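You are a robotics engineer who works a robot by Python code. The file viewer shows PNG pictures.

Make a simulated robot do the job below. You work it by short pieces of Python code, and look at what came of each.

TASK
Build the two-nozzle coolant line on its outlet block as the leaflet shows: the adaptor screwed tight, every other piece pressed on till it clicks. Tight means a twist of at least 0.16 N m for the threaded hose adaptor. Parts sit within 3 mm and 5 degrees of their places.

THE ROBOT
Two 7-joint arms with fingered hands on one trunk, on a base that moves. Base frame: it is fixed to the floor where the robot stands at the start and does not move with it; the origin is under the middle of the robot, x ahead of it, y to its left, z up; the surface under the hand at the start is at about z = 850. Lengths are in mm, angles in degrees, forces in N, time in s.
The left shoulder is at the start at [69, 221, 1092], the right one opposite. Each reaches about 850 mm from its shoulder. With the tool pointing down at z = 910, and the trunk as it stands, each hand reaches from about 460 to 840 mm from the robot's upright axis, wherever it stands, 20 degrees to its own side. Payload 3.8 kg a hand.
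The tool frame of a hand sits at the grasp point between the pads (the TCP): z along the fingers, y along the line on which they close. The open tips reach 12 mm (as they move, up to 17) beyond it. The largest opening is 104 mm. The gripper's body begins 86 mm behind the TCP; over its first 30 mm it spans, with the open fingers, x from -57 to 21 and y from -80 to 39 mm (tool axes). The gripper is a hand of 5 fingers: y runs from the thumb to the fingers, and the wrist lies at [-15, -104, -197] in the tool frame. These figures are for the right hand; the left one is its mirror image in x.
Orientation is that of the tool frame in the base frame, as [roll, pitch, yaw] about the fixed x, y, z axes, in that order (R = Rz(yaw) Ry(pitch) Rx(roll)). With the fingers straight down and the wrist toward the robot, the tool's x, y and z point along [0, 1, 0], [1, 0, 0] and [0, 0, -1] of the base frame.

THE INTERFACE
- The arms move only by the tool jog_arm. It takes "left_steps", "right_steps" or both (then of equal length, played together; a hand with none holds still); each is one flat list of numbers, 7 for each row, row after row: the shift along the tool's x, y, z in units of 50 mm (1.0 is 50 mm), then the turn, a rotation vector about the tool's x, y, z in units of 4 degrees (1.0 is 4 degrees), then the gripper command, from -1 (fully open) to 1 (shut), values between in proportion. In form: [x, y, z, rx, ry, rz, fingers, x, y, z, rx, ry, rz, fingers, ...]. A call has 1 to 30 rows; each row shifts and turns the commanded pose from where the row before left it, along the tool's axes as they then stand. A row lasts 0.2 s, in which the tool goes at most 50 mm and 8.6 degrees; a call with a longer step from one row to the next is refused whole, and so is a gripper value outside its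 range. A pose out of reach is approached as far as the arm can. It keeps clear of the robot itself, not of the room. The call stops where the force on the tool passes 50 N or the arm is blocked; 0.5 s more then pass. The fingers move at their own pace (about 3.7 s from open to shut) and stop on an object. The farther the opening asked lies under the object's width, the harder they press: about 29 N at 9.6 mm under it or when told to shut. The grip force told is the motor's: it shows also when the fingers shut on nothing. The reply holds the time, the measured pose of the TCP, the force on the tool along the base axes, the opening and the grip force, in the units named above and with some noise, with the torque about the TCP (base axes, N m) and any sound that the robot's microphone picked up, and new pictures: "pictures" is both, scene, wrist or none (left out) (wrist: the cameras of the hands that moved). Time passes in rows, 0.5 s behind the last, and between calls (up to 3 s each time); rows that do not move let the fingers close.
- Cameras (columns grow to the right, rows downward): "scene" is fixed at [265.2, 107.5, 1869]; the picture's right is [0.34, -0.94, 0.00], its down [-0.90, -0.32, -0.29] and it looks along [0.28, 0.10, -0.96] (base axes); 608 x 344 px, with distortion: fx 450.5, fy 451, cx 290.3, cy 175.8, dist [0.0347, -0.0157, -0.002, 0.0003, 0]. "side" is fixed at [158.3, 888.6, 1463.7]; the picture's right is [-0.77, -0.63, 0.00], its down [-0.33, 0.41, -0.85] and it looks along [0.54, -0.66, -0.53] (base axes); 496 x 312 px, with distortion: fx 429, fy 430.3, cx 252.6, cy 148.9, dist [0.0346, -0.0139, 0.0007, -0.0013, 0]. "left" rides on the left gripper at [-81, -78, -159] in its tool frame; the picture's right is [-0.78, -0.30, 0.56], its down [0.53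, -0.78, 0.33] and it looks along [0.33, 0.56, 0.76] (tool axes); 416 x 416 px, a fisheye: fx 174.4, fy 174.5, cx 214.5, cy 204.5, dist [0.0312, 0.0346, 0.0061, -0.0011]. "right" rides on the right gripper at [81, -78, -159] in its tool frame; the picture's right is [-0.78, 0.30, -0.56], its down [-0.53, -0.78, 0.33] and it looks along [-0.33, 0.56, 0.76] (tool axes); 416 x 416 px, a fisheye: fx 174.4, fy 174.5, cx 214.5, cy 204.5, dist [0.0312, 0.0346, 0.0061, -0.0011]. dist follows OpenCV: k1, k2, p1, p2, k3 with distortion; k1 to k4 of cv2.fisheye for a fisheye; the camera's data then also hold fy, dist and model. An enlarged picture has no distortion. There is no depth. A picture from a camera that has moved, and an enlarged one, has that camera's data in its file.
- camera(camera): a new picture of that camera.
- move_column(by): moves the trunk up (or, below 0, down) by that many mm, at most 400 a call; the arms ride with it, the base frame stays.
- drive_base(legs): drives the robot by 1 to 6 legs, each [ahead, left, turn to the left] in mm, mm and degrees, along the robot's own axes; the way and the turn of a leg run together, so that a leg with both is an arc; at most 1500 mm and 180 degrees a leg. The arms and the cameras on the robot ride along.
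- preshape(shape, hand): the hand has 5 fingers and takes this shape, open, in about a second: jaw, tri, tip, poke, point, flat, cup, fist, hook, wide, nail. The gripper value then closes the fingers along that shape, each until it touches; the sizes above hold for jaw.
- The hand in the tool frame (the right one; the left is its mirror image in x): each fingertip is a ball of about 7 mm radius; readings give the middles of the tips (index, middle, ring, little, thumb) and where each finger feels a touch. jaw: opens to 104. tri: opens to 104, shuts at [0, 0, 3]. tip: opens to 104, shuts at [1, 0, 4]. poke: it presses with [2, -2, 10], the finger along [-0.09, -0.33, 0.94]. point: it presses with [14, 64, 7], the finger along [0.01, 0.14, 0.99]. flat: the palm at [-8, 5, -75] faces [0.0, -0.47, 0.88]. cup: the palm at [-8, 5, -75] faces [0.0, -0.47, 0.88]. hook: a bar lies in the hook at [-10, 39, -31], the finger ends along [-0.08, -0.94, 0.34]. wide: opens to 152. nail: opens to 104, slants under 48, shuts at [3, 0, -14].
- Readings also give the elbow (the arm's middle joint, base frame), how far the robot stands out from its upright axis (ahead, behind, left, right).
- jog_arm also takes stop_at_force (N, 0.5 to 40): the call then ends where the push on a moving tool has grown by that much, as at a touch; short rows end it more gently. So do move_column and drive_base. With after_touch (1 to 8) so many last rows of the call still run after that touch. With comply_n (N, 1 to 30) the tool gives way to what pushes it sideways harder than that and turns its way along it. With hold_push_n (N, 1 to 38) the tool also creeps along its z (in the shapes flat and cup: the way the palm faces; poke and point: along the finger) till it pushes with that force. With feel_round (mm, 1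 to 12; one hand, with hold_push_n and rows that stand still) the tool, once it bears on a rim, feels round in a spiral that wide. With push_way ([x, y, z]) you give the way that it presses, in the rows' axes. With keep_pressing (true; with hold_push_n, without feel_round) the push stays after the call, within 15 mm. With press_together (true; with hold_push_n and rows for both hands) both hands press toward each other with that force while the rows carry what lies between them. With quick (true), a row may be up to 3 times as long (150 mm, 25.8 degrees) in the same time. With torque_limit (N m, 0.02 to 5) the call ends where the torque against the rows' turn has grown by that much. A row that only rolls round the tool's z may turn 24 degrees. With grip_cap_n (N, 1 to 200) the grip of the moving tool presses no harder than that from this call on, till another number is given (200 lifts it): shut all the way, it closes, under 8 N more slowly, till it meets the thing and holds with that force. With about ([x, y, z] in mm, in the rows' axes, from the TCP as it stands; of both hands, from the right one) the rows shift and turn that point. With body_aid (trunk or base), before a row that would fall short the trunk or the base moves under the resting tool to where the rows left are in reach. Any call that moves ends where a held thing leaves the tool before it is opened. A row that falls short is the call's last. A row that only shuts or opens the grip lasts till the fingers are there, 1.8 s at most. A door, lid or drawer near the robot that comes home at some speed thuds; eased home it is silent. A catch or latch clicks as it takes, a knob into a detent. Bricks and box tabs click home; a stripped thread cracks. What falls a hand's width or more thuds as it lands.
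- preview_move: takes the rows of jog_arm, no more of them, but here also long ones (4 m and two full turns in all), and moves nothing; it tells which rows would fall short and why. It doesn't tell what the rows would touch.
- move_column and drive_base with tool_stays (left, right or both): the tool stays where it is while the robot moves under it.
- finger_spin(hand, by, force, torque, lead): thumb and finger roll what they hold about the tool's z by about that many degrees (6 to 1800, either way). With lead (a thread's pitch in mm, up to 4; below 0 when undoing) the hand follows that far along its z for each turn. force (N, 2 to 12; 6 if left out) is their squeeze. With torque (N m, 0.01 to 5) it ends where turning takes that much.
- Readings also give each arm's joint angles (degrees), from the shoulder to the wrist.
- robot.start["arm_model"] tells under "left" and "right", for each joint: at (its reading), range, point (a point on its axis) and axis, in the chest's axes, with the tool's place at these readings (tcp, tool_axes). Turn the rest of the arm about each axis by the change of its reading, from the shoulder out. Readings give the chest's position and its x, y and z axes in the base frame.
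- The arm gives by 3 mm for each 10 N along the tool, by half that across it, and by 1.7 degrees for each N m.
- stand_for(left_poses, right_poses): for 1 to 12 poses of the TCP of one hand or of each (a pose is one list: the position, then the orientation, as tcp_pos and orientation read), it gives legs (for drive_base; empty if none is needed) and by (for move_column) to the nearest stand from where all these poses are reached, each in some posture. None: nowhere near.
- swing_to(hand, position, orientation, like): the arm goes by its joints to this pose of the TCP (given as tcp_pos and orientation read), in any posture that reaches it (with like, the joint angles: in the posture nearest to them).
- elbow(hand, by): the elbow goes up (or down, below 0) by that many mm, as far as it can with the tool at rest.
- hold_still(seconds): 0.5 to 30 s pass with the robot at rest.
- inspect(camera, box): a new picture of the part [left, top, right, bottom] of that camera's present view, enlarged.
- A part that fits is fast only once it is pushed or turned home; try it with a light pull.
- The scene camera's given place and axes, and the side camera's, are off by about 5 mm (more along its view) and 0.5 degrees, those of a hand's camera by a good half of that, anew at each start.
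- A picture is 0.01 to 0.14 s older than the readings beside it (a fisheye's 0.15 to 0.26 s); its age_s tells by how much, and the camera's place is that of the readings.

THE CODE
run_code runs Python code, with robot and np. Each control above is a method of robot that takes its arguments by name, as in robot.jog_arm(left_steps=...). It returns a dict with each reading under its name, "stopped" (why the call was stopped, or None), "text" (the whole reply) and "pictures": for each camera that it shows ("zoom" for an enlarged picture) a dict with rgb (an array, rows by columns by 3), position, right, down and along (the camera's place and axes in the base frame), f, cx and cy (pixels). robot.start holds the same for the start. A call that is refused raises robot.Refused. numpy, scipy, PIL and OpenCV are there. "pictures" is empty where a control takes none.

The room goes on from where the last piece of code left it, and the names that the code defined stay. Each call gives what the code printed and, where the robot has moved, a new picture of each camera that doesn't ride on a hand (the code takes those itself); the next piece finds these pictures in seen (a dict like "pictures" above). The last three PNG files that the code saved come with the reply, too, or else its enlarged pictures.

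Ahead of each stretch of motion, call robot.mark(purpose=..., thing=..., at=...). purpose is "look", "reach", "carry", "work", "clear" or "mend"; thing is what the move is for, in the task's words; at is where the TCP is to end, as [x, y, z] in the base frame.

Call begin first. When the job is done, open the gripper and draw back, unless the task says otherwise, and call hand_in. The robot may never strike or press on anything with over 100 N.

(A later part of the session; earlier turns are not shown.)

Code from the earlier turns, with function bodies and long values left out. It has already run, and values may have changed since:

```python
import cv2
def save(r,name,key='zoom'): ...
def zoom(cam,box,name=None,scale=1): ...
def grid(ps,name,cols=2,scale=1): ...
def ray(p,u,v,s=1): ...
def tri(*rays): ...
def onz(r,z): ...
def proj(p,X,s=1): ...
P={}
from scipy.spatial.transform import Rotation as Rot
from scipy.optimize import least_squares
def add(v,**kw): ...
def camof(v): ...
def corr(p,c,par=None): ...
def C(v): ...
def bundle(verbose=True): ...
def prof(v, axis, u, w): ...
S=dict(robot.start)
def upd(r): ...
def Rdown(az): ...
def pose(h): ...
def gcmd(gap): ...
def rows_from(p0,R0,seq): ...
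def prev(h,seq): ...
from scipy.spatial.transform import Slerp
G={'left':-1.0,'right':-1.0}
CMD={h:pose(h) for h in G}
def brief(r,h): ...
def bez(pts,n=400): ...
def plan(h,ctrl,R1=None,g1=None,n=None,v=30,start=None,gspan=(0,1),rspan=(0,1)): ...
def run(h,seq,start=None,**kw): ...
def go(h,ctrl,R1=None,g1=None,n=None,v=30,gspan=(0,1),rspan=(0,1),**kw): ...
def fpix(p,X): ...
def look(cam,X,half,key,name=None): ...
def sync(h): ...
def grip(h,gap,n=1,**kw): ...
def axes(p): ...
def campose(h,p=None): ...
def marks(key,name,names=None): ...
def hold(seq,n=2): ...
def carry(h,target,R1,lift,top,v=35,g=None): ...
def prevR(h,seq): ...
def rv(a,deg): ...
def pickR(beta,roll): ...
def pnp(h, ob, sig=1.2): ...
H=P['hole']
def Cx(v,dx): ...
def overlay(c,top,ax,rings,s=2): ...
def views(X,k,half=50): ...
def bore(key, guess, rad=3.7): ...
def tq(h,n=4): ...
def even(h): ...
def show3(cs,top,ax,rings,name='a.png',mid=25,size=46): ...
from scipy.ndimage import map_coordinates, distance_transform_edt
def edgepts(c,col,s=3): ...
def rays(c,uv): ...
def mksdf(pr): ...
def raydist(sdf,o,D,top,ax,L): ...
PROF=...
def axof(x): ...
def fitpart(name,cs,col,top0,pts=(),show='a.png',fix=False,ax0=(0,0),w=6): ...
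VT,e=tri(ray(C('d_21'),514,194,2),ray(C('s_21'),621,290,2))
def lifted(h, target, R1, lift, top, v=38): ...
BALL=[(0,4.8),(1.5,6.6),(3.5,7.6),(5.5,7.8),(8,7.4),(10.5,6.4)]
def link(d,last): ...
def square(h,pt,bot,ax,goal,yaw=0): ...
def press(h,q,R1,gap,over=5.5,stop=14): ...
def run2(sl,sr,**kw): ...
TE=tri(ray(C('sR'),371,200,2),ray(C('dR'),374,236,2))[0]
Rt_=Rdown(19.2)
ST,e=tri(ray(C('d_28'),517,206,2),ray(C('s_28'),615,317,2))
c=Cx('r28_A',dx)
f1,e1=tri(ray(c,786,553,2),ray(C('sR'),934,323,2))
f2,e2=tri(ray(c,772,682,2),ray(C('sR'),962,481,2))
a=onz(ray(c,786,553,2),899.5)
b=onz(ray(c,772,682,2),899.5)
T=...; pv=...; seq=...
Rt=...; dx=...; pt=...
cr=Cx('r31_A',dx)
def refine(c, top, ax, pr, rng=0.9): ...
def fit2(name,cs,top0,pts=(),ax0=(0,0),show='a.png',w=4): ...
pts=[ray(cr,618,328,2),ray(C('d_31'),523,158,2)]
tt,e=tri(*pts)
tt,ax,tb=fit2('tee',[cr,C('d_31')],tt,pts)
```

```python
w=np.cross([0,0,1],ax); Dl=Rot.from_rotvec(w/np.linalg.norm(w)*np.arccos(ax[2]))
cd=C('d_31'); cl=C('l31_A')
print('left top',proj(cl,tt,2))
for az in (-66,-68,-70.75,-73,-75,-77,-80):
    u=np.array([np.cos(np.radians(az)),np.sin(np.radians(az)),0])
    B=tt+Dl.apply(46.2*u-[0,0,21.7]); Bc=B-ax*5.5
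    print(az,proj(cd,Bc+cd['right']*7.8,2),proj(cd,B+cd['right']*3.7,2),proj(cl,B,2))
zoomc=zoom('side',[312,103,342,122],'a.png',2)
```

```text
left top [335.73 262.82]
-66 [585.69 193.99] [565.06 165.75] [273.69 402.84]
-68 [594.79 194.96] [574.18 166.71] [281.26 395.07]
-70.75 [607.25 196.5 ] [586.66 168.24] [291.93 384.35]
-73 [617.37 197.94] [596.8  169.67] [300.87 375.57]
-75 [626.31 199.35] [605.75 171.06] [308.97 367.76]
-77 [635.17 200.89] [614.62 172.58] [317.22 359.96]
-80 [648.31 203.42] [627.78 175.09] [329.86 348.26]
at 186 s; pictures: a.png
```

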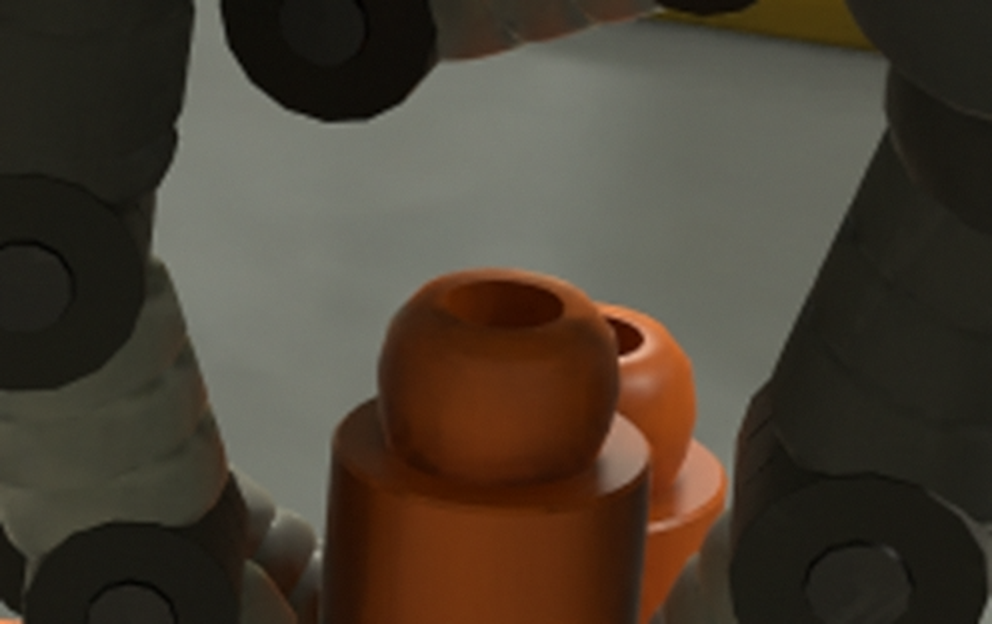

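```python
def seat(h,pt,bot,ax,ball,yaw=0,over=5.5,stop=14,thing='',**kw):
    CMD[h]=(pt,CMD[h][1]); T,R1=square(h,pt,bot,ax,ball+[0,0,1.5],yaw); g=G[h]
    robot.mark(purpose='work',thing=thing,at=(T-[0,0,11.5]).tolist())
    sl=Slerp([0,1],Rot.concatenate([CMD[h][1],R1]))
    seq=[(np.r_[(pt+(T-pt)*a)[:2],pt[2]+(T[2]-pt[2])*b],sl(a),g) for a,b in((0.45,0.2),(0.9,0.55),(1,1))]
    seq+=[(T-[0,0,z],R1,g) for z in np.linspace(0,11.5+over,int((11.5+over)/1.3)+1)[1:]]
    return run(h,hold(seq,1),stop_at_force=stop,**kw)
r=seat('right',pt,tb,ax,ST,-1.75,thing='tee',grip_cap_n=14); print(S['right_fingertips'],campose('right')[0])
look('right',ST+[0,0,0],70,'r32_A');marks('r32_A','a.png',['blk_FL','blk_FR','blk_BL','blk_BR','bscr_FL','bscr_FR','bscr_BL','bscr_BR'])
look('side',ST+[5,-10,25],26,'d_32','b.png');look('left',ST+[5,-15,25],36,'l32_A','c.png')
u=np.array([np.cos(np.radians(-70.75)),np.sin(np.radians(-70.75)),0]); B=ST+[0,0,56]+46.2*u-[0,0,21.7]
print(proj(C('d_32'),ST+[0,0,56],2),proj(C('d_32'),B,2),proj(C('d_32'),B-[0,0,5.5]+cd['right']*7.8,2))
```

```text
t 189.6 stop None | tcp_pos=[532.7, 195.5, 1023.5] orientation=[178.1, 2.7, 107.5] ft_force=[-1.9, -3.0, 7.5] wrist_torque=[-0.05, 0.08, -0.01] finger_gap=11.5 gripper_force=14.1
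    right_touch: [[6.4, 6.8, 2.3], [-6.6, 9.7, 3.2], -, -, [-2.5, -9.4, 2.2]]
    right joints allow a turn about the tool's z of: [40.0, -40.0]
    heard: snap
[[8.8, 10.3, 3.5], [-8.5, 12.6, 3.9], [-24.8, -3.6, -66.8], [-36.7, -5.3, -70.5], [-0.6, -15.3, 3.8]] [ 531.75  195.03 1022.25]
r32_A blk_FL 140.8 452.0
r32_A blk_BL 204.6 328.8
r32_A blk_BR 374.3 415.5
r32_A blk_FR 330.4 534.3
r32_A bscr_BL 128.9 306.6
r32_A bscr_FL 47.1 447.8
r32_A bscr_FR 340.6 570.1
r32_A bscr_BR 388.0 437.2
[514.23 194.66] [557.06 187.65] [597.57 214.71]
at 190 s; pictures: scene, side, a.png, b.png, c.png
```

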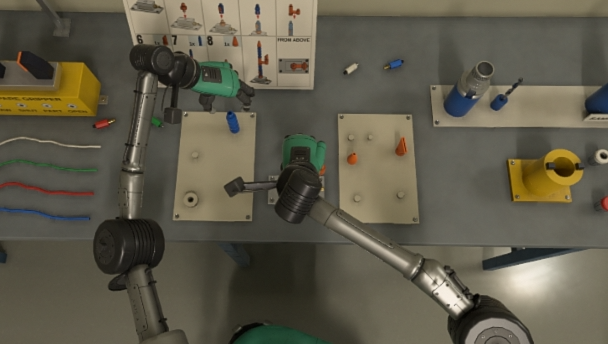

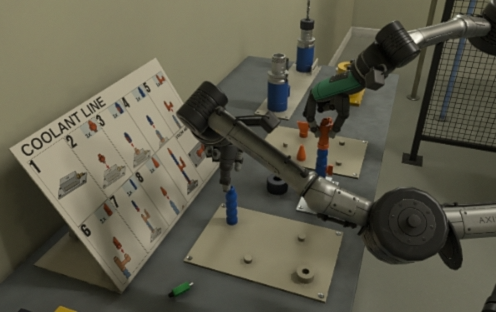

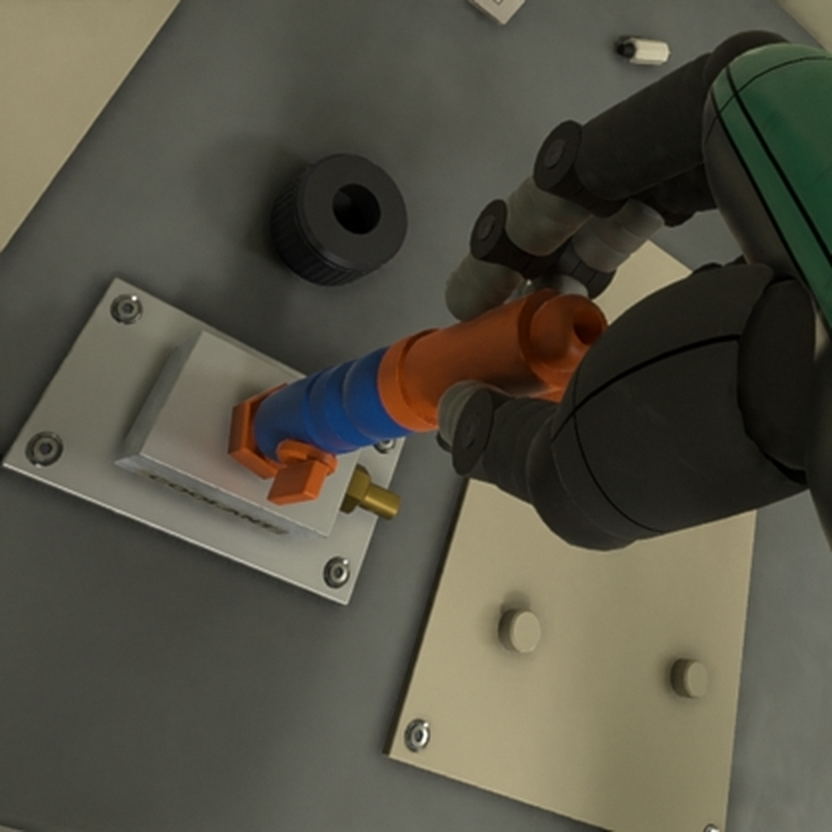

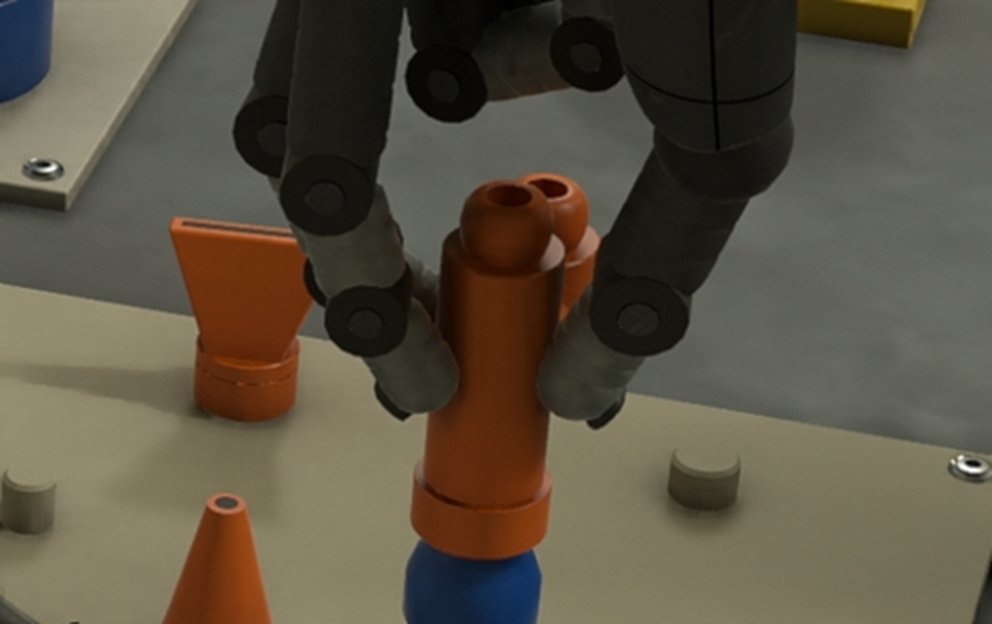

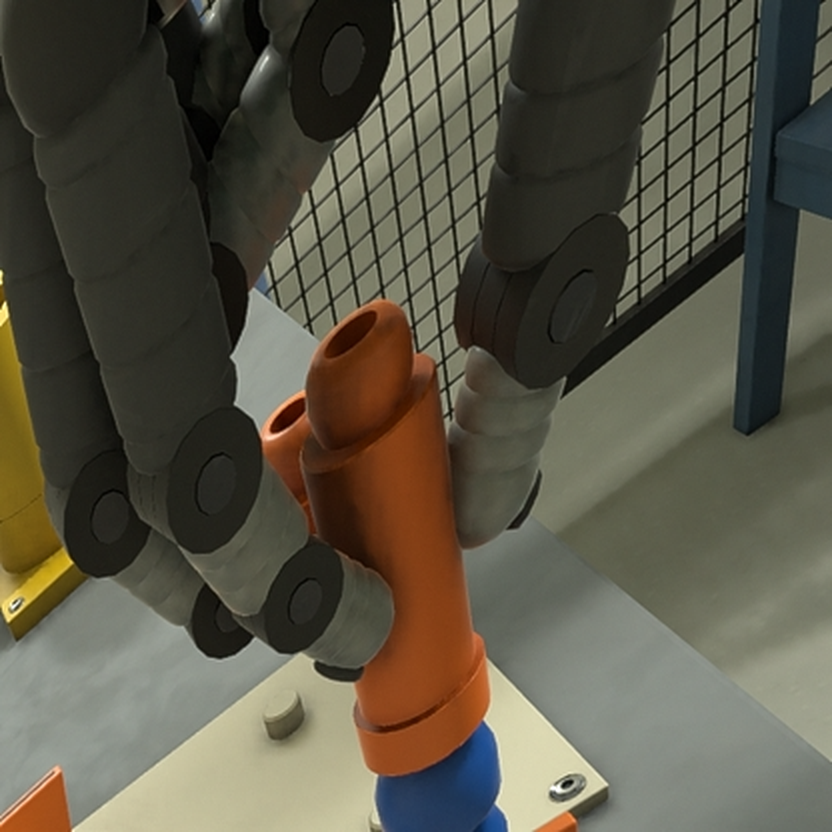

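```python
def pull(h,up=8.5,side=(0,0)):
    p,R=CMD[h]; z0=S[h+'_tcp_pos'][2]
    r=run(h,hold([(p+np.r_[side,up]*f,R,G[h]) for f in (0.3,0.6,0.85,1)],2))
    return r[h+'_mean force'][2]<-1.5 and r[h+'_tcp_pos'][2]<z0+3
ok=pull('right',8.5,(-0.3,-0.7)); print(ok)
AM=robot.start['arm_model']
def fk(h,q):
    m=AM[h]; R=Rot.identity(); t=np.zeros(3); pts=[]
    for p_,a,q0,qi in zip(m['point'],m['axis'],m['at'],q):
        p_=np.array(p_); pts.append(R.apply(p_)+t); Ri=Rot.from_rotvec(np.array(a)*np.radians(qi-q0)); t=t+R.apply(p_-Ri.apply(p_)); R=R*Ri
    Cw=np.array(S['chest axes']).T; c0=np.array(S['chest position'])
    return c0+Cw@(R.apply(m['tcp'])+t),Rot.from_matrix(Cw@R.as_matrix()@np.array(m['tool_axes']).T),np.array(pts)@Cw.T+c0
def ik(h,p,R,like):
    lo,hi=np.array(AM[h]['range']).T
    def f(q):
        a,B_,_=fk(h,q); return np.r_[a-p,np.degrees((B_.inv()*R).as_rotvec())*4,(q-like)*0.02]
    s=least_squares(f,np.clip(like,lo+1,hi-1),bounds=(lo,hi)); return s.x,np.abs(s.fun[:6]).max()
q=np.array(S['right_joint angles']); a,B_,J=fk('right',q); print(q,a,B_.as_euler('xyz',degrees=True),J[3:])
FL=np.array([708.4,-7.5,899.2])
like=np.array([70,35,-35,65,85,-90,-60.])
for p_,az in [(FL+[0,0,70],114.7),(FL-[0,0,8],114.7),(B+[0,0,45],109.25),(P['cone']-[0,0,30],90),(ST+[0,0,150],80)]:
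    x,e=ik('right',p_,Rdown(az),like); print(p_,az,x,round(e,2),fk('right',x)[2][3])
```

```text
t 190.9 stop None | tcp_pos=[532.3, 194.6, 1025.5] orientation=[178.6, 2.9, 107.5] ft_force=[-3.6, -3.4, -4.8] wrist_torque=[0.02, 0.01, -0.02] finger_gap=11.2 gripper_force=13.8
    left_mean force: [-0.02, 0.0, 0.05]
    right_mean force: [-2.82, -3.02, -3.79]
    right_touch: [[5.4, 6.5, 4.4], [-6.9, 8.4, 4.1], -, -, [-1.3, -10.2, 2.6]]
    right joints allow a turn about the tool's z of: [40.0, -40.0]
True
[ 122.5   -6.8  -91.5   71.3 -104.6   76.8 -116.8] [ 532.38  193.83 1023.74] [178.56   2.91 107.46] [[ 336.43 -158.57 1192.06]
 [ 384.63  -62.02 1207.72]
 [ 429.67  156.21 1218.84]
 [ 462.91  164.37 1175.8 ]]
[708.4  -7.5 969.2] 114.7 [104.32  -5.91 -43.82  10.96  81.25 -93.78 -94.68] 45.52 [ 355.29 -172.02 1125.47]
[708.4  -7.5 891.2] 114.7 [ 97.75  -6.01 -45.75  10.96  81.01 -88.91 -98.45] 43.44 [ 357.06 -170.83 1091.71]
[ 549.79  149.08 1072.44] 109.25 [114.99 -22.54 -39.26  11.87  83.28 -98.75 -67.76] 0.73 [ 318.59  -93.26 1173.72]
[648.81  93.57 866.53] 90 [ 94.66 -15.52 -44.35  11.08  76.51 -76.21 -70.59] 4.79 [ 344.45 -124.39 1078.18]
[ 534.56  192.7  1143.14] 80 [114.82 -18.76 -43.3   34.31  77.51 -90.33 -25.53] 0.02 [ 326.4  -109.38 1173.31]
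at 191 s; pictures: scene, side
```

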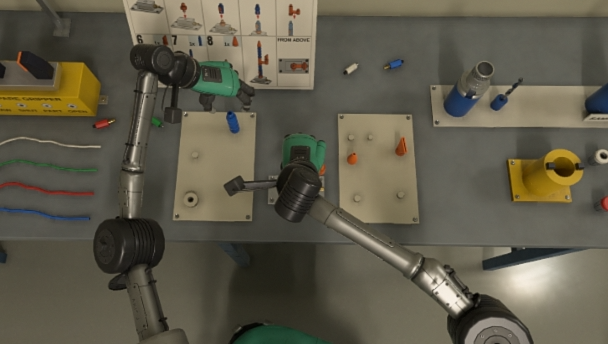

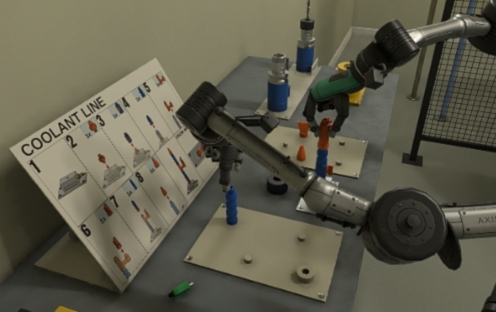

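```python
robot.mark(purpose='clear',thing='tee',at=[533,194,1075])
p,R=CMD['right']; g=gcmd(44)
r=run('right',[(p-[0,0,1.5],R,g),(p-[0,0,1.5],R,g)])
CMD['right']=((pose('right')[0]+campose('right')[0])/2+[1,0,0.5],R)
def Rlean(az,back=0,side=0):
    # back>0: wrist further to the thumb's side; side>0: wrist to the tool's -x side
    return Rdown(az)*rv([1,0,0],-back)*rv([0,1,0],side)
Rf=Rlean(24.7,4); print(Rf.apply([0,0,-100]),Rlean(0,0,10).apply([0,0,-100]))
robot.mark(purpose='reach',thing='flat nozzle',at=[FL[0],FL[1],870.5])
G['right']=gcmd(50)
seq=hold(lifted('right',(FL[0],FL[1],925),Rf,45,1095,v=40),3)
print([(round(float(np.hypot(*(q-B)[:2]))),round(q[2])) for q,_,_ in seq])
print([(round(float(np.hypot(*(q+R_.apply([81,-78,-159])-B)[:2]))),round(q[2]+159)) for q,R_,_ in seq])
pv=robot.preview_move(right_steps=rows_from(*CMD['right'],seq))['text']; print(pv)
if pv.startswith('every') and Rf.apply([0,0,-100])[0]<0:
    r=run('right',seq); print(S['right_fingertips'],campose('right')[0])
    look('right',FL+[0,0,-20],75,'r33_A');marks('r33_A','a.png')
    look('side',ST+[5,-10,25],26,'d_33','b.png');look('scene',ST+[8,-22,45],18,'s_33','c.png')
```

```text
t 191.8 stop None | tcp_pos=[533.5, 196.6, 1025.2] orientation=[178.3, 2.9, 107.6] ft_force=[-0.1, 0.5, -0.2] wrist_torque=[0.01, -0.01, -0.01] finger_gap=16.7 gripper_force=0.1
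    right joints allow a turn about the tool's z of: [40.0, -40.0]
[-6.34 -2.91 99.76] [ -0.   -17.36  98.48]
[(49, 1030), (49, 1042), (49, 1061), (43, 1084), (21, 1090), (31, 1091), (64, 1091), (101, 1088), (139, 1081), (174, 1069), (203, 1047), (217, 1016), (221, 986), (223, 961), (223, 942), (223, 929), (223, 925), (223, 925), (223, 925), (223, 925)]
[(160, 1189), (160, 1201), (160, 1220), (153, 1243), (124, 1249), (91, 1250), (57, 1250), (33, 1247), (44, 1240), (75, 1228), (103, 1206), (118, 1175), (124, 1145), (126, 1120), (127, 1101), (128, 1088), (128, 1084), (128, 1084), (128, 1084), (128, 1084)]
every row is in reach
right fingertips at the last pose, as now bent (base frame): [[726.0, 11.0, 923.0], [735.0, -5.0, 923.0], [707.0, -35.0, 986.0], [711.0, -46.0, 992.0], [680.0, -20.0, 921.0]]
t 196.2 stop None | tcp_pos=[706.6, -8.0, 925.9] orientation=[176.1, 0.4, 114.6] ft_force=[0.3, -0.1, -1.1] wrist_torque=[-0.03, 0.02, 0.01] finger_gap=50.7 gripper_force=0.0
    left_mean force: [-0.24, -0.01, -0.11]
    right_mean force: [0.13, 0.03, -0.03]
    right joints allow a turn about the tool's z of: [70.0, -10.0]
[[9.2, 31.5, 4.0], [-8.8, 31.7, 3.3], [-25.0, -7.1, -54.8], [-37.2, -8.5, -61.8], [0.0, -31.9, 2.7]] [706.29  -9.26 924.58]
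r33_A tee2 334.6 111.4
r33_A cone 23.0 150.3
r33_A Rscr_BR 568.9 223.2
r33_A Rcor_BR 589.4 222.5
r33_A flat_B 516.6 309.4
at 196 s; pictures: scene, side, a.png, b.png, c.png
```

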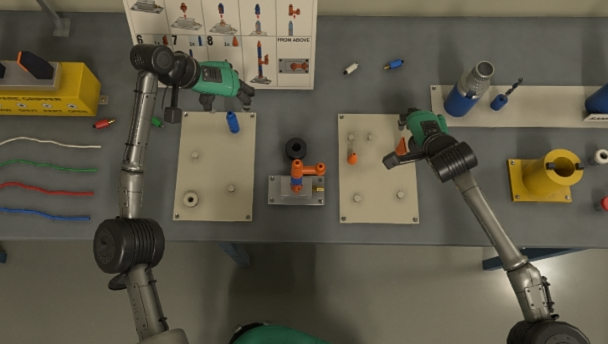

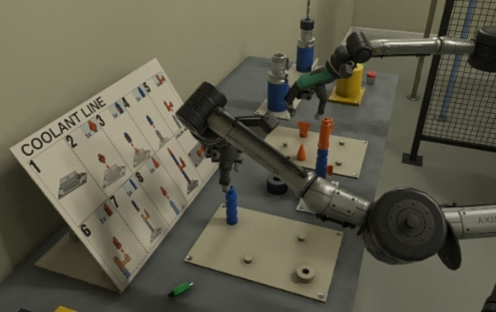

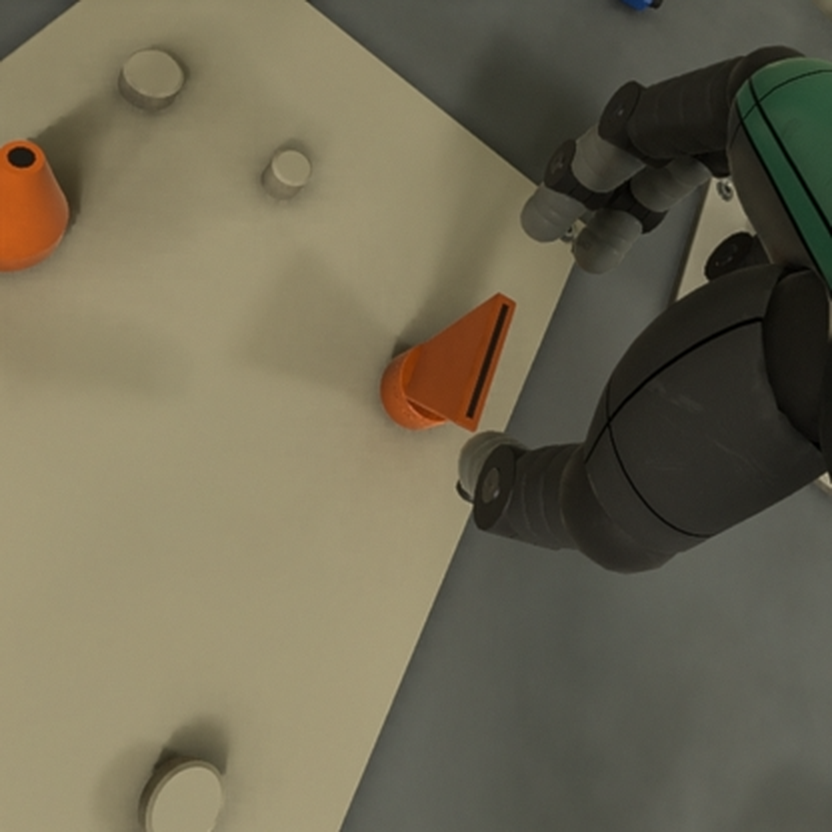

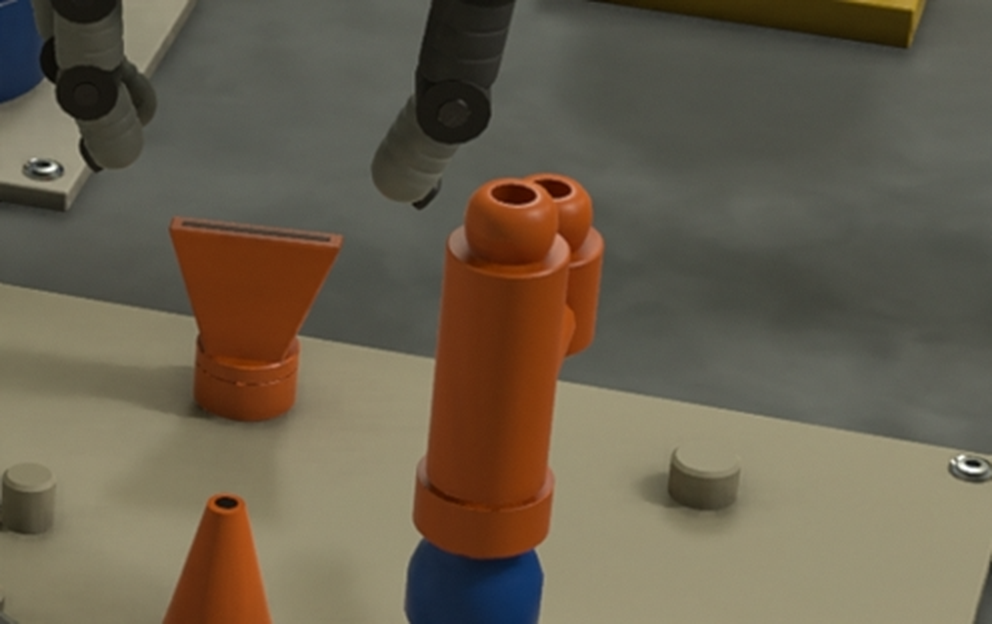

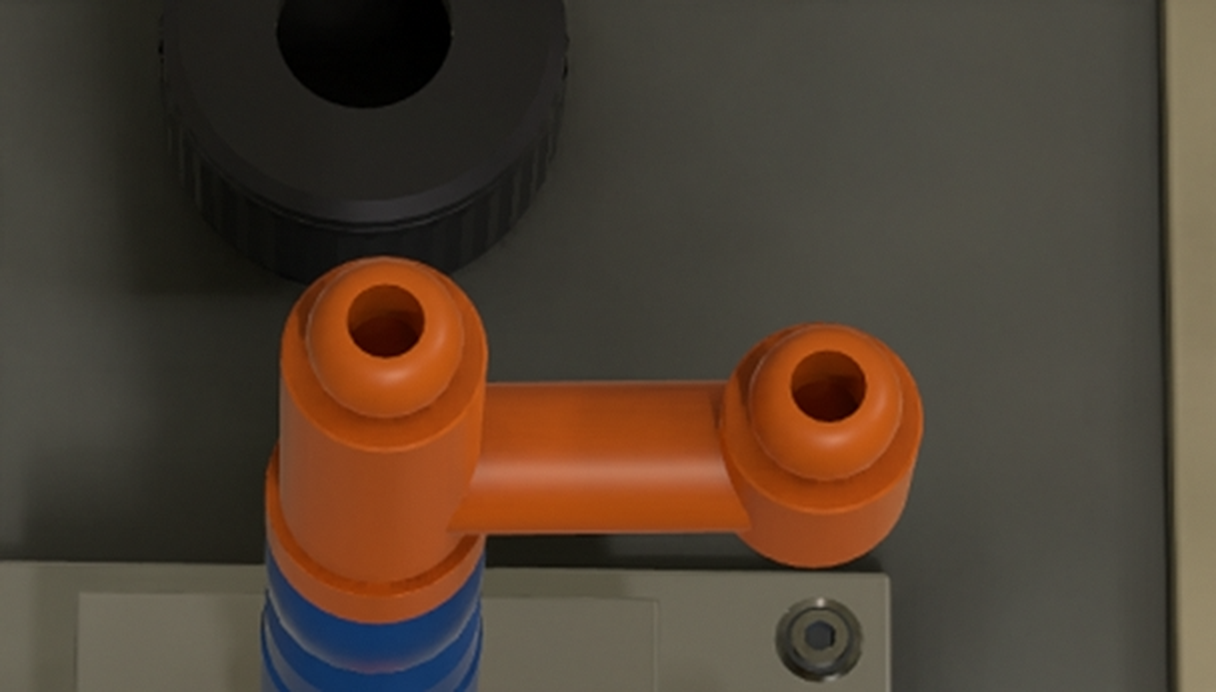

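```python
TT,e=tri(ray(C('d_33'),515,194,2),ray(C('s_33'),386,321,2)); print(TT,e,TT-ST); P['t_top']=TT
TB,e=tri(ray(C('d_33'),553,187,2),ray(C('s_33'),828,386,2)); d=TB-TT; print(TB,e,d,np.degrees(np.arctan2(d[1],d[0]))); P['t_br']=TB
f1,e1=tri(ray(C('d_33'),183,224,2),ray(C('sR'),934,323,2)); f2,e2=tri(ray(C('d_33'),331,239,2),ray(C('sR'),962,481,2)); print(f1,f2,e1,e2,np.degrees(np.arctan2(*(f1-f2)[1::-1]))); FL=(f1+f2)/2
pt,Rt,dx=pnp('right',[(f1,'r33_A',505,304),(f2,'r33_A',469,418),('cone','r33_A',21,157)]);print(pt,FL)
CMD['right']=(pt,Rf); T=np.array([FL[0],FL[1],871.])-np.r_[Rf.apply([0,0,4])[:2],0]
seq=hold(plan('right',[(T[0],T[1],915),(T[0],T[1],900),T],n=7),2)
r=run('right',seq); print(S['right_fingertips'],campose('right')[0],T)
look('right',FL+[0,0,-25],60,'r34_A');marks('r34_A','a.png')
look('side',FL+[0,0,-15],20,'d_34','b.png');
```

```text
[ 534.46  192.49 1049.27] [0.06, 0.06] [-0.1  -0.21 56.13]
[ 550.42  149.47 1027.63] [0.03, 0.03] [ 15.96 -43.02 -21.64] -69.64446679786892
[723.88  -0.62 898.29] [692.94 -14.92 898.95] [0.06, 0.06] [0.02, 0.02] 24.80466359194779
shift [ 0.95  0.86  0.82  0.01  0.   -0.  ] res [ 0.9  1.  -0.2 -1.5 -0.4  0.2]
[707.24  -8.4  925.4 ] [708.41  -7.77 898.62]
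t 198.3 stop None | tcp_pos=[708.4, -8.4, 870.3] orientation=[176.0, 0.3, 114.5] ft_force=[-0.6, -0.6, 0.5] wrist_torque=[-0.05, 0.02, 0.0] finger_gap=50.7 gripper_force=0.1
    left_mean force: [0.01, -0.27, -0.24]
    right_mean force: [-0.32, -0.02, -0.04]
    right joints allow a turn about the tool's z of: [70.0, -10.0]
[[9.2, 31.5, 4.0], [-8.8, 31.7, 3.3], [-25.0, -7.1, -54.8], [-37.2, -8.5, -61.8], [0.0, -31.9, 2.7]] [707.01  -9.25 870.84] [708.16  -7.89 871.  ]
r34_A Rscr_BR 572.1 173.1
r34_A Rcor_BR 599.7 174.5
r34_A flat_B 541.2 283.0
at 198 s; pictures: scene, side, a.png, b.png
```

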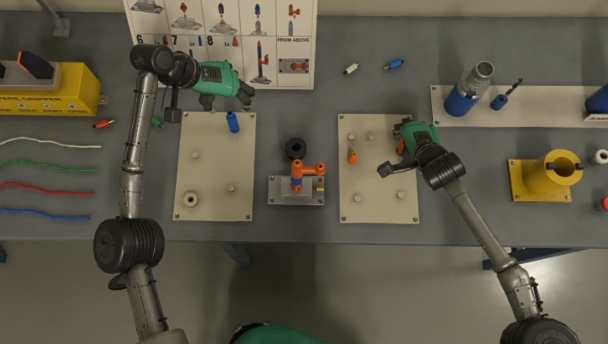

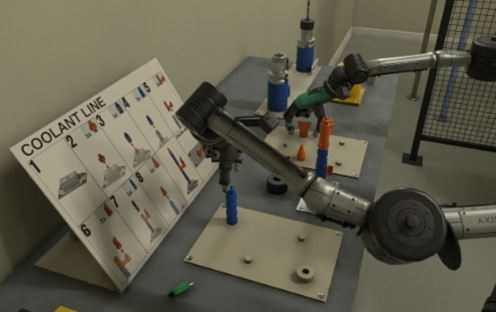

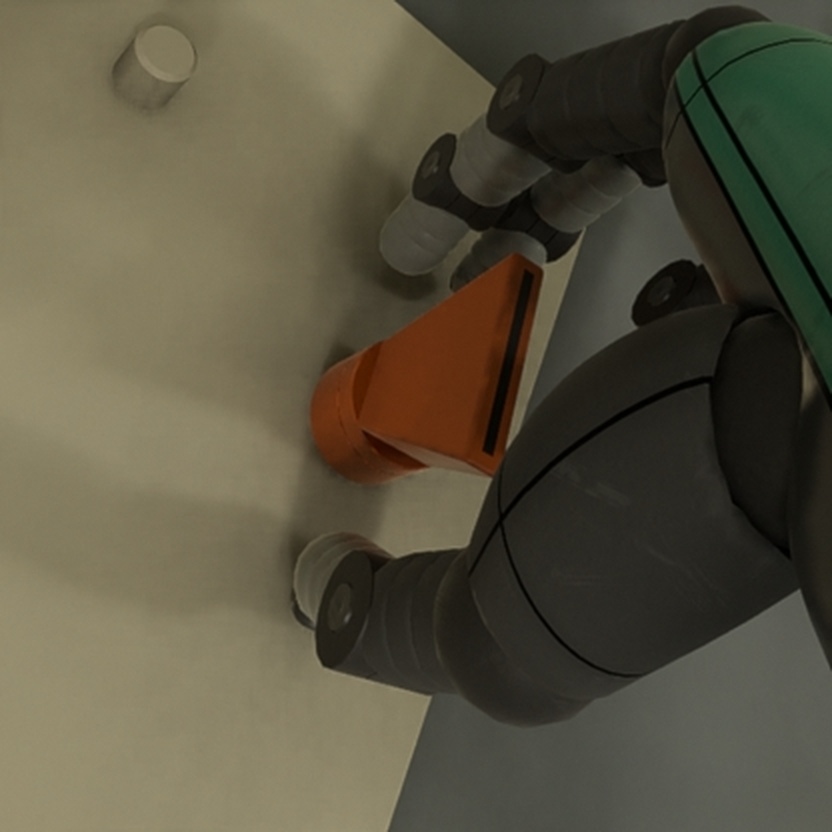

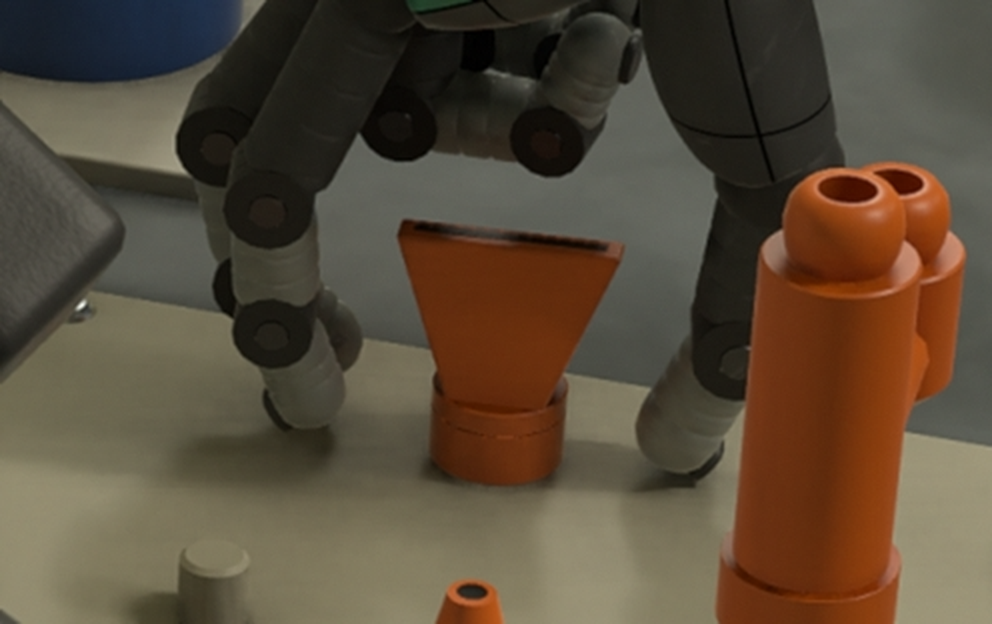

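```python
pt,Rt,dx=pnp('right',[(f1,'r34_A',530,271),(f2,'r34_A',488,453)]);print(pt,Rt.inv().apply(FL-[0,0,33]-pt))
CMD['right']=(pt,Rf)
r=grip('right',0,4,grip_cap_n=12); print(S['right_fingertips'])
look('right',FL+[0,0,-25],60,'r35_A','a.png');look('side',FL+[0,0,-15],20,'d_35','b.png');
```

```text
shift [ 1.54  0.69 -1.13  0.   -0.    0.  ] res [-0.3  1.1  0.3 -1. ]
[708.54  -8.56 869.71] [ 0.79 -0.08  4.09]
t 201.1 stop None | tcp_pos=[708.5, -8.5, 870.5] orientation=[176.0, 0.3, 114.5] ft_force=[-1.0, 0.3, -0.3] wrist_torque=[-0.02, 0.01, -0.01] finger_gap=15.2 gripper_force=8.6
    left_mean force: [-0.15, 0.02, -0.06]
    right_mean force: [0.03, 0.01, 0.07]
    right_touch: [[6.1, 8.2, 3.5], [-5.9, 8.3, 4.1], -, -, [-0.3, -13.7, 2.7]]
    right joints allow a turn about the tool's z of: [70.0, -10.0]
[[8.5, 11.8, 4.7], [-9.1, 12.1, 3.5], [-24.9, -7.1, -61.9], [-36.4, -8.1, -68.0], [0.2, -20.0, 2.7]]
at 201 s; pictures: scene, side, a.png, b.png
```

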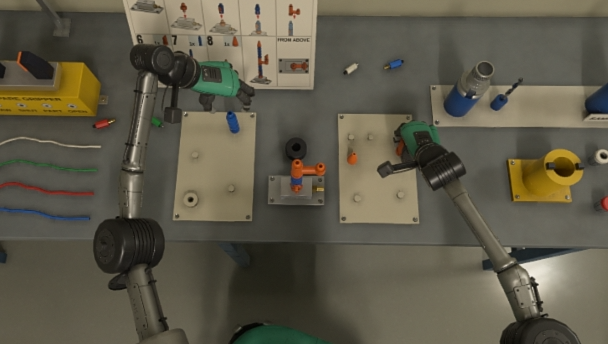

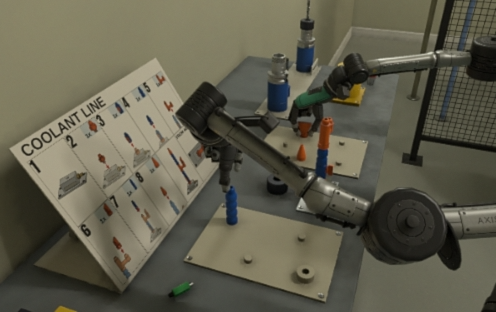

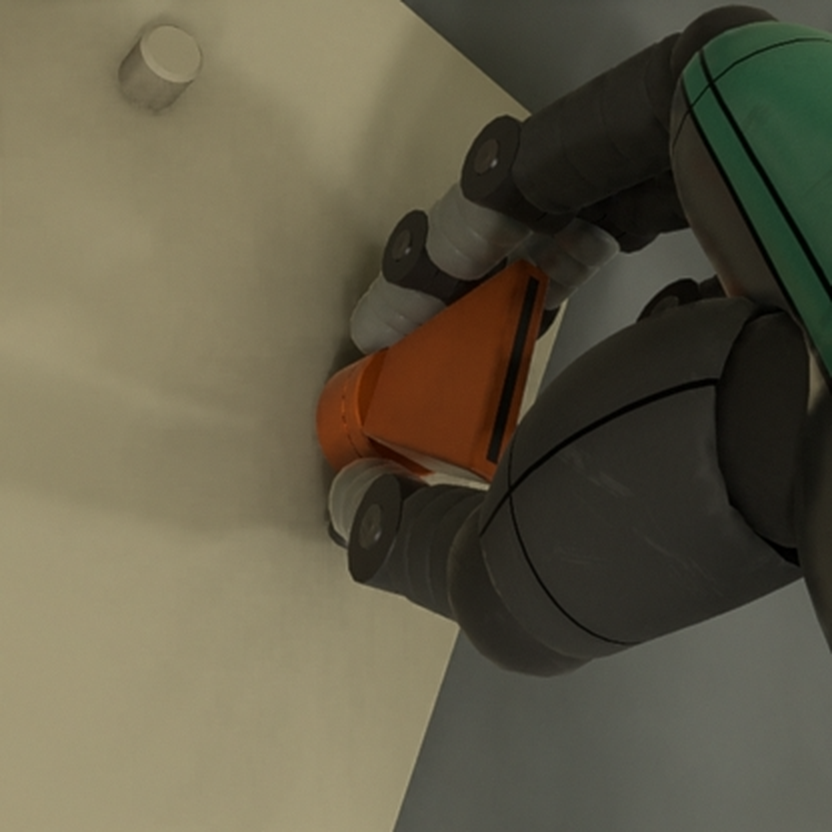

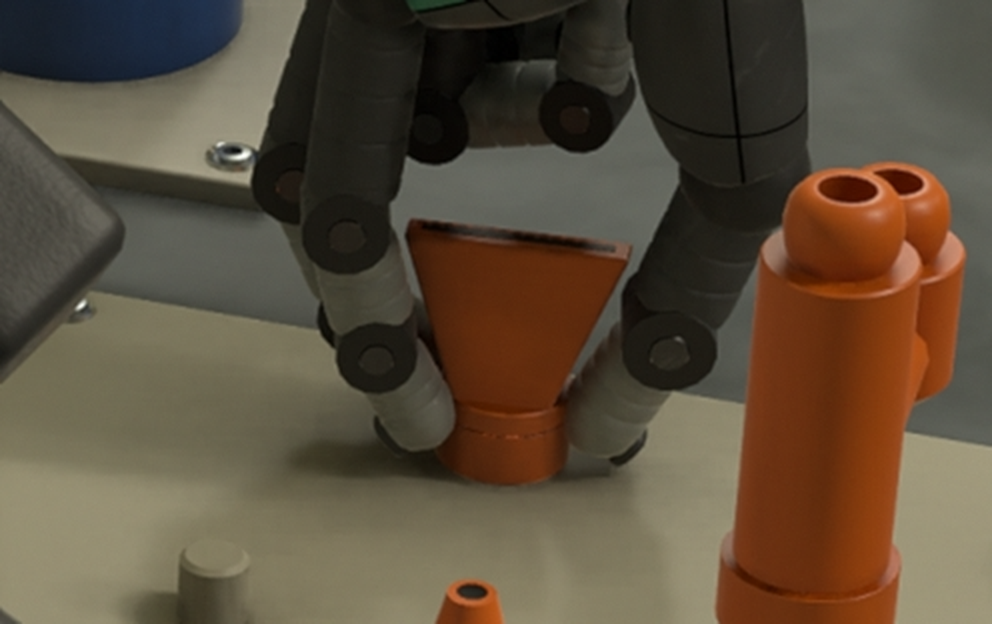

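```python
Rf2=Rlean(19.5,4); T=np.array([TB[0],TB[1],1049.])-np.r_[Rf2.apply([0,-2,4])[:2],0]
seq=hold(lifted('right',T,Rf2,60,1085,v=36),3)
print([(round(float(np.hypot(*(q-TB)[:2]))),round(q[2]-16-1028)) for q,_,_ in seq])
print([(round(float(np.hypot(*(q+R_.apply([81,-78,-159])-TB)[:2]))),round(q[2]+153)) for q,R_,_ in seq])
pv=robot.preview_move(right_steps=rows_from(*CMD['right'],seq))['text']; print(pv)
if pv.startswith('every'):
    robot.mark(purpose='carry',thing='flat nozzle',at=T.tolist())
    r=run('right',seq); print(S['right_fingertips'],campose('right')[0],T)
    look('right',TB+[-5,10,-20],75,'r36_A');marks('r36_A','a.png',['blk_FL','blk_FR','blk_BL','blk_BR','bscr_FL','bscr_FR','bscr_BL','bscr_BR','t_top','Rscr_FL'])
    look('side',TB+[0,0,20],22,'d_36','b.png');look('left',TB+[0,0,20],30,'l36_A','c.png')
```

```text
[(224, -171), (224, -160), (224, -144), (224, -123), (224, -97), (223, -68), (220, -37), (209, -6), (184, 17), (153, 29), (120, 34), (89, 36), (60, 36), (35, 34), (14, 29), (3, 19), (2, 9), (2, 5), (2, 5), (2, 5), (2, 5)]
[(129, 1026), (129, 1037), (129, 1053), (129, 1074), (129, 1100), (127, 1129), (124, 1160), (113, 1191), (91, 1214), (66, 1226), (50, 1231), (52, 1233), (69, 1233), (89, 1231), (107, 1226), (118, 1216), (119, 1206), (119, 1202), (119, 1202), (119, 1202), (119, 1202)]
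every row is in reach
right fingertips at the last pose, as now bent (base frame): [[560.0, 164.0, 1047.0], [566.0, 147.0, 1047.0], [549.0, 124.0, 1112.0], [551.0, 114.0, 1118.0], [532.0, 145.0, 1046.0]]
t 205.4 stop None | tcp_pos=[551.2, 153.3, 1049.6] orientation=[176.1, 0.0, 109.5] ft_force=[-0.2, -0.6, 0.2] wrist_torque=[-0.02, -0.01, 0.0] finger_gap=16.3 gripper_force=8.6
    left_mean force: [0.07, -0.11, 0.22]
    right_mean force: [-0.02, 0.22, -0.06]
    right_touch: [[6.6, 7.0, 4.4], [-6.8, 6.9, 4.1], -, -, [0.1, -13.4, 2.7]]
    right joints allow a turn about the tool's z of: [60.0, -40.0]
[[8.5, 11.8, 4.7], [-9.1, 12.1, 3.5], [-25.3, -4.0, -66.2], [-36.9, -5.0, -70.9], [0.2, -20.0, 2.7]] [ 550.02  152.11 1048.85] [ 552.04  150.04 1049.  ]
r36_A blk_FL 108.3 403.9
r36_A blk_BL 180.3 299.4
r36_A blk_BR 340.4 382.3
r36_A blk_FR 288.5 485.7
r36_A bscr_BL 122.1 283.3
r36_A bscr_FL 32.6 402.8
r36_A bscr_FR 309.4 524.5
r36_A Rscr_FL 380.1 677.7
r36_A bscr_BR 364.6 407.5
r36_A t_top 416.9 250.7
at 205 s; pictures: scene, side, a.png, b.png, c.png
```

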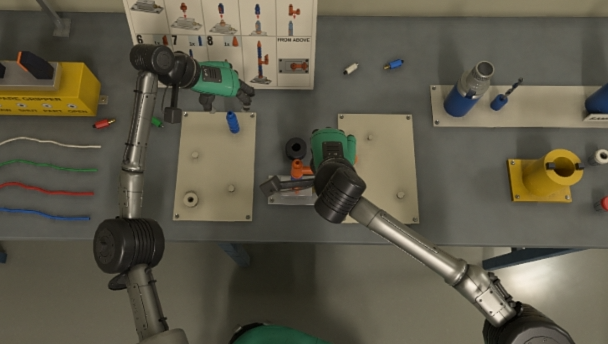

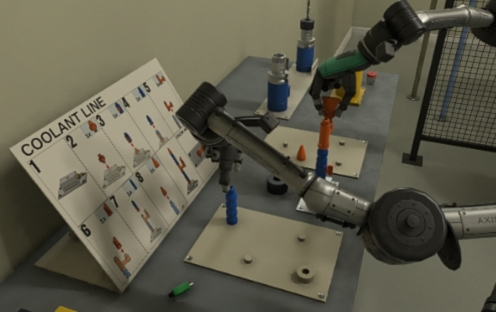

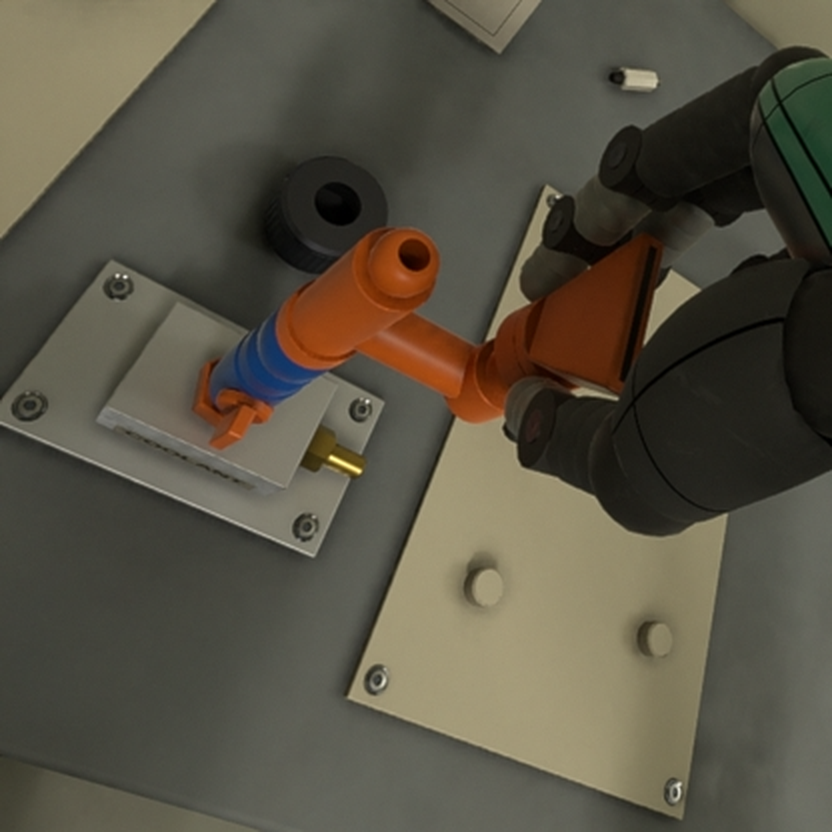

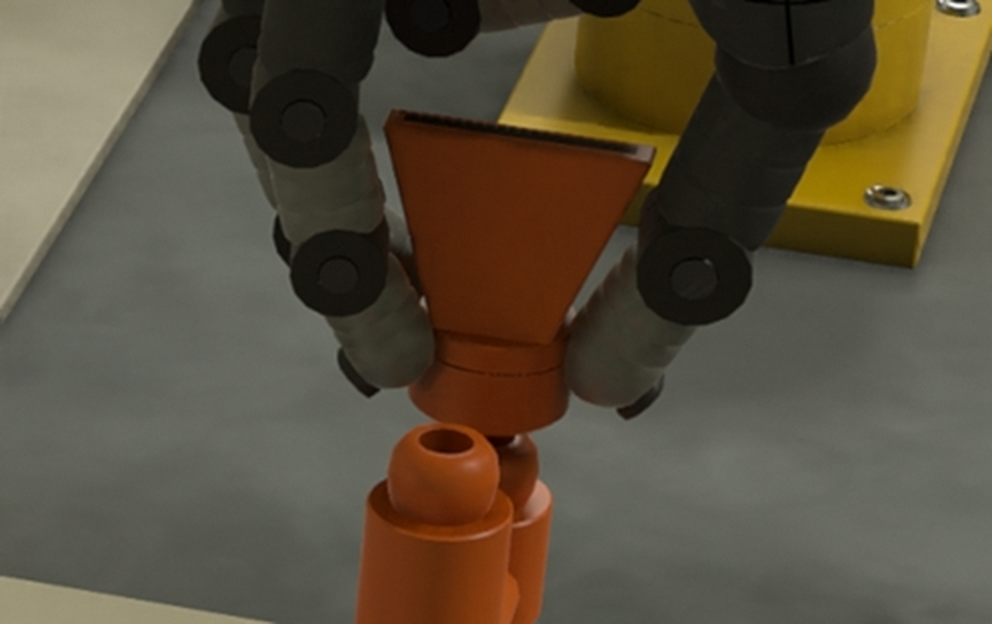

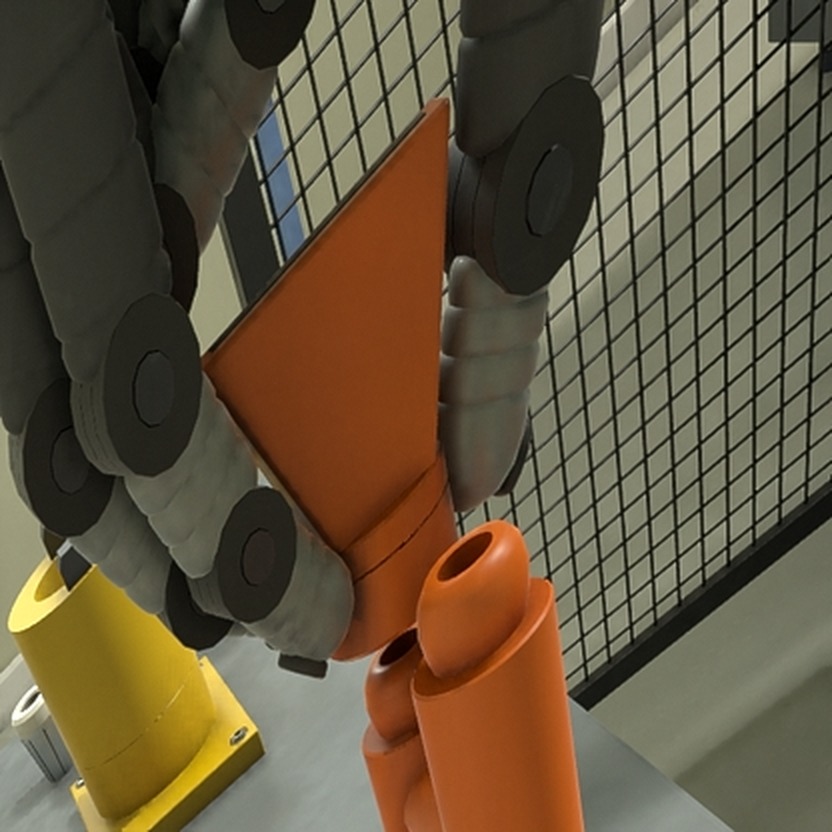

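```python
pt,Rt,dx=pnp('right',[('blk_FL','r36_A',105,406),('blk_BL','r36_A',177,301),('blk_FR','r36_A',286,488),('bscr_BL','r36_A',119,286),('bscr_FL','r36_A',29,405),('bscr_FR','r36_A',307,527),('bscr_BR','r36_A',362,409),('Rscr_FL','r36_A',377,680),('t_top','r36_A',414,254),('Rscr_FR','r36_A',675,792)]);print(pt)
look('right',TB+[0,0,24],32,'r36_B','a.png'); cr=Cx('r36_B',dx); ca=Cx('r36_A',dx)
g1,e1=tri(ray(ca,654,247,2),ray(C('d_36'),406,116,2)); g2,e2=tri(ray(ca,622,379,2),ray(C('d_36'),638,152,2)); print(g1-TB,g2-TB,e1,e2,np.linalg.norm(g1-g2),np.degrees(np.arctan2(*(g1-g2)[1::-1])))
ft=(g1+g2)/2; print(ft-TB,proj(cr,g1,2),proj(cr,g2,2))
show3([cr,C('d_36')],ft,[0,0,1],[(28.5,12),(35,12),(44.3,11.8)],'b.png',mid=30,size=36)
show3([Cx('r34_A',np.array([1.54,.69,-1.13,0,0,0])),C('d_34')],FL,[0,0,1],[(28.5,12),(35,12),(44.3,11.8)],'c.png',mid=30,size=36)
```

```text
shift [ 0.91  0.1   0.44 -0.    0.05 -0.01] res [ 0.1  0.2  0.4  0.3 -0.3 -0.1  0.2 -0.8  0.3  0.1 -0.1 -0.5  0.3  0.2  0.6 -0.  -0.9 -0.1  0.4  0.6]
[ 550.93  152.21 1049.29]
[15.06  8.05 50.83] [-16.88  -3.56  50.53] [0.17, 0.17] [0.19, 0.19] 33.98233279485791 19.982750815677637
[-0.91  2.25 50.68] [628.82 149.04] [537.59 515.75]
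at 205 s; pictures: a.png, b.png, c.png
```

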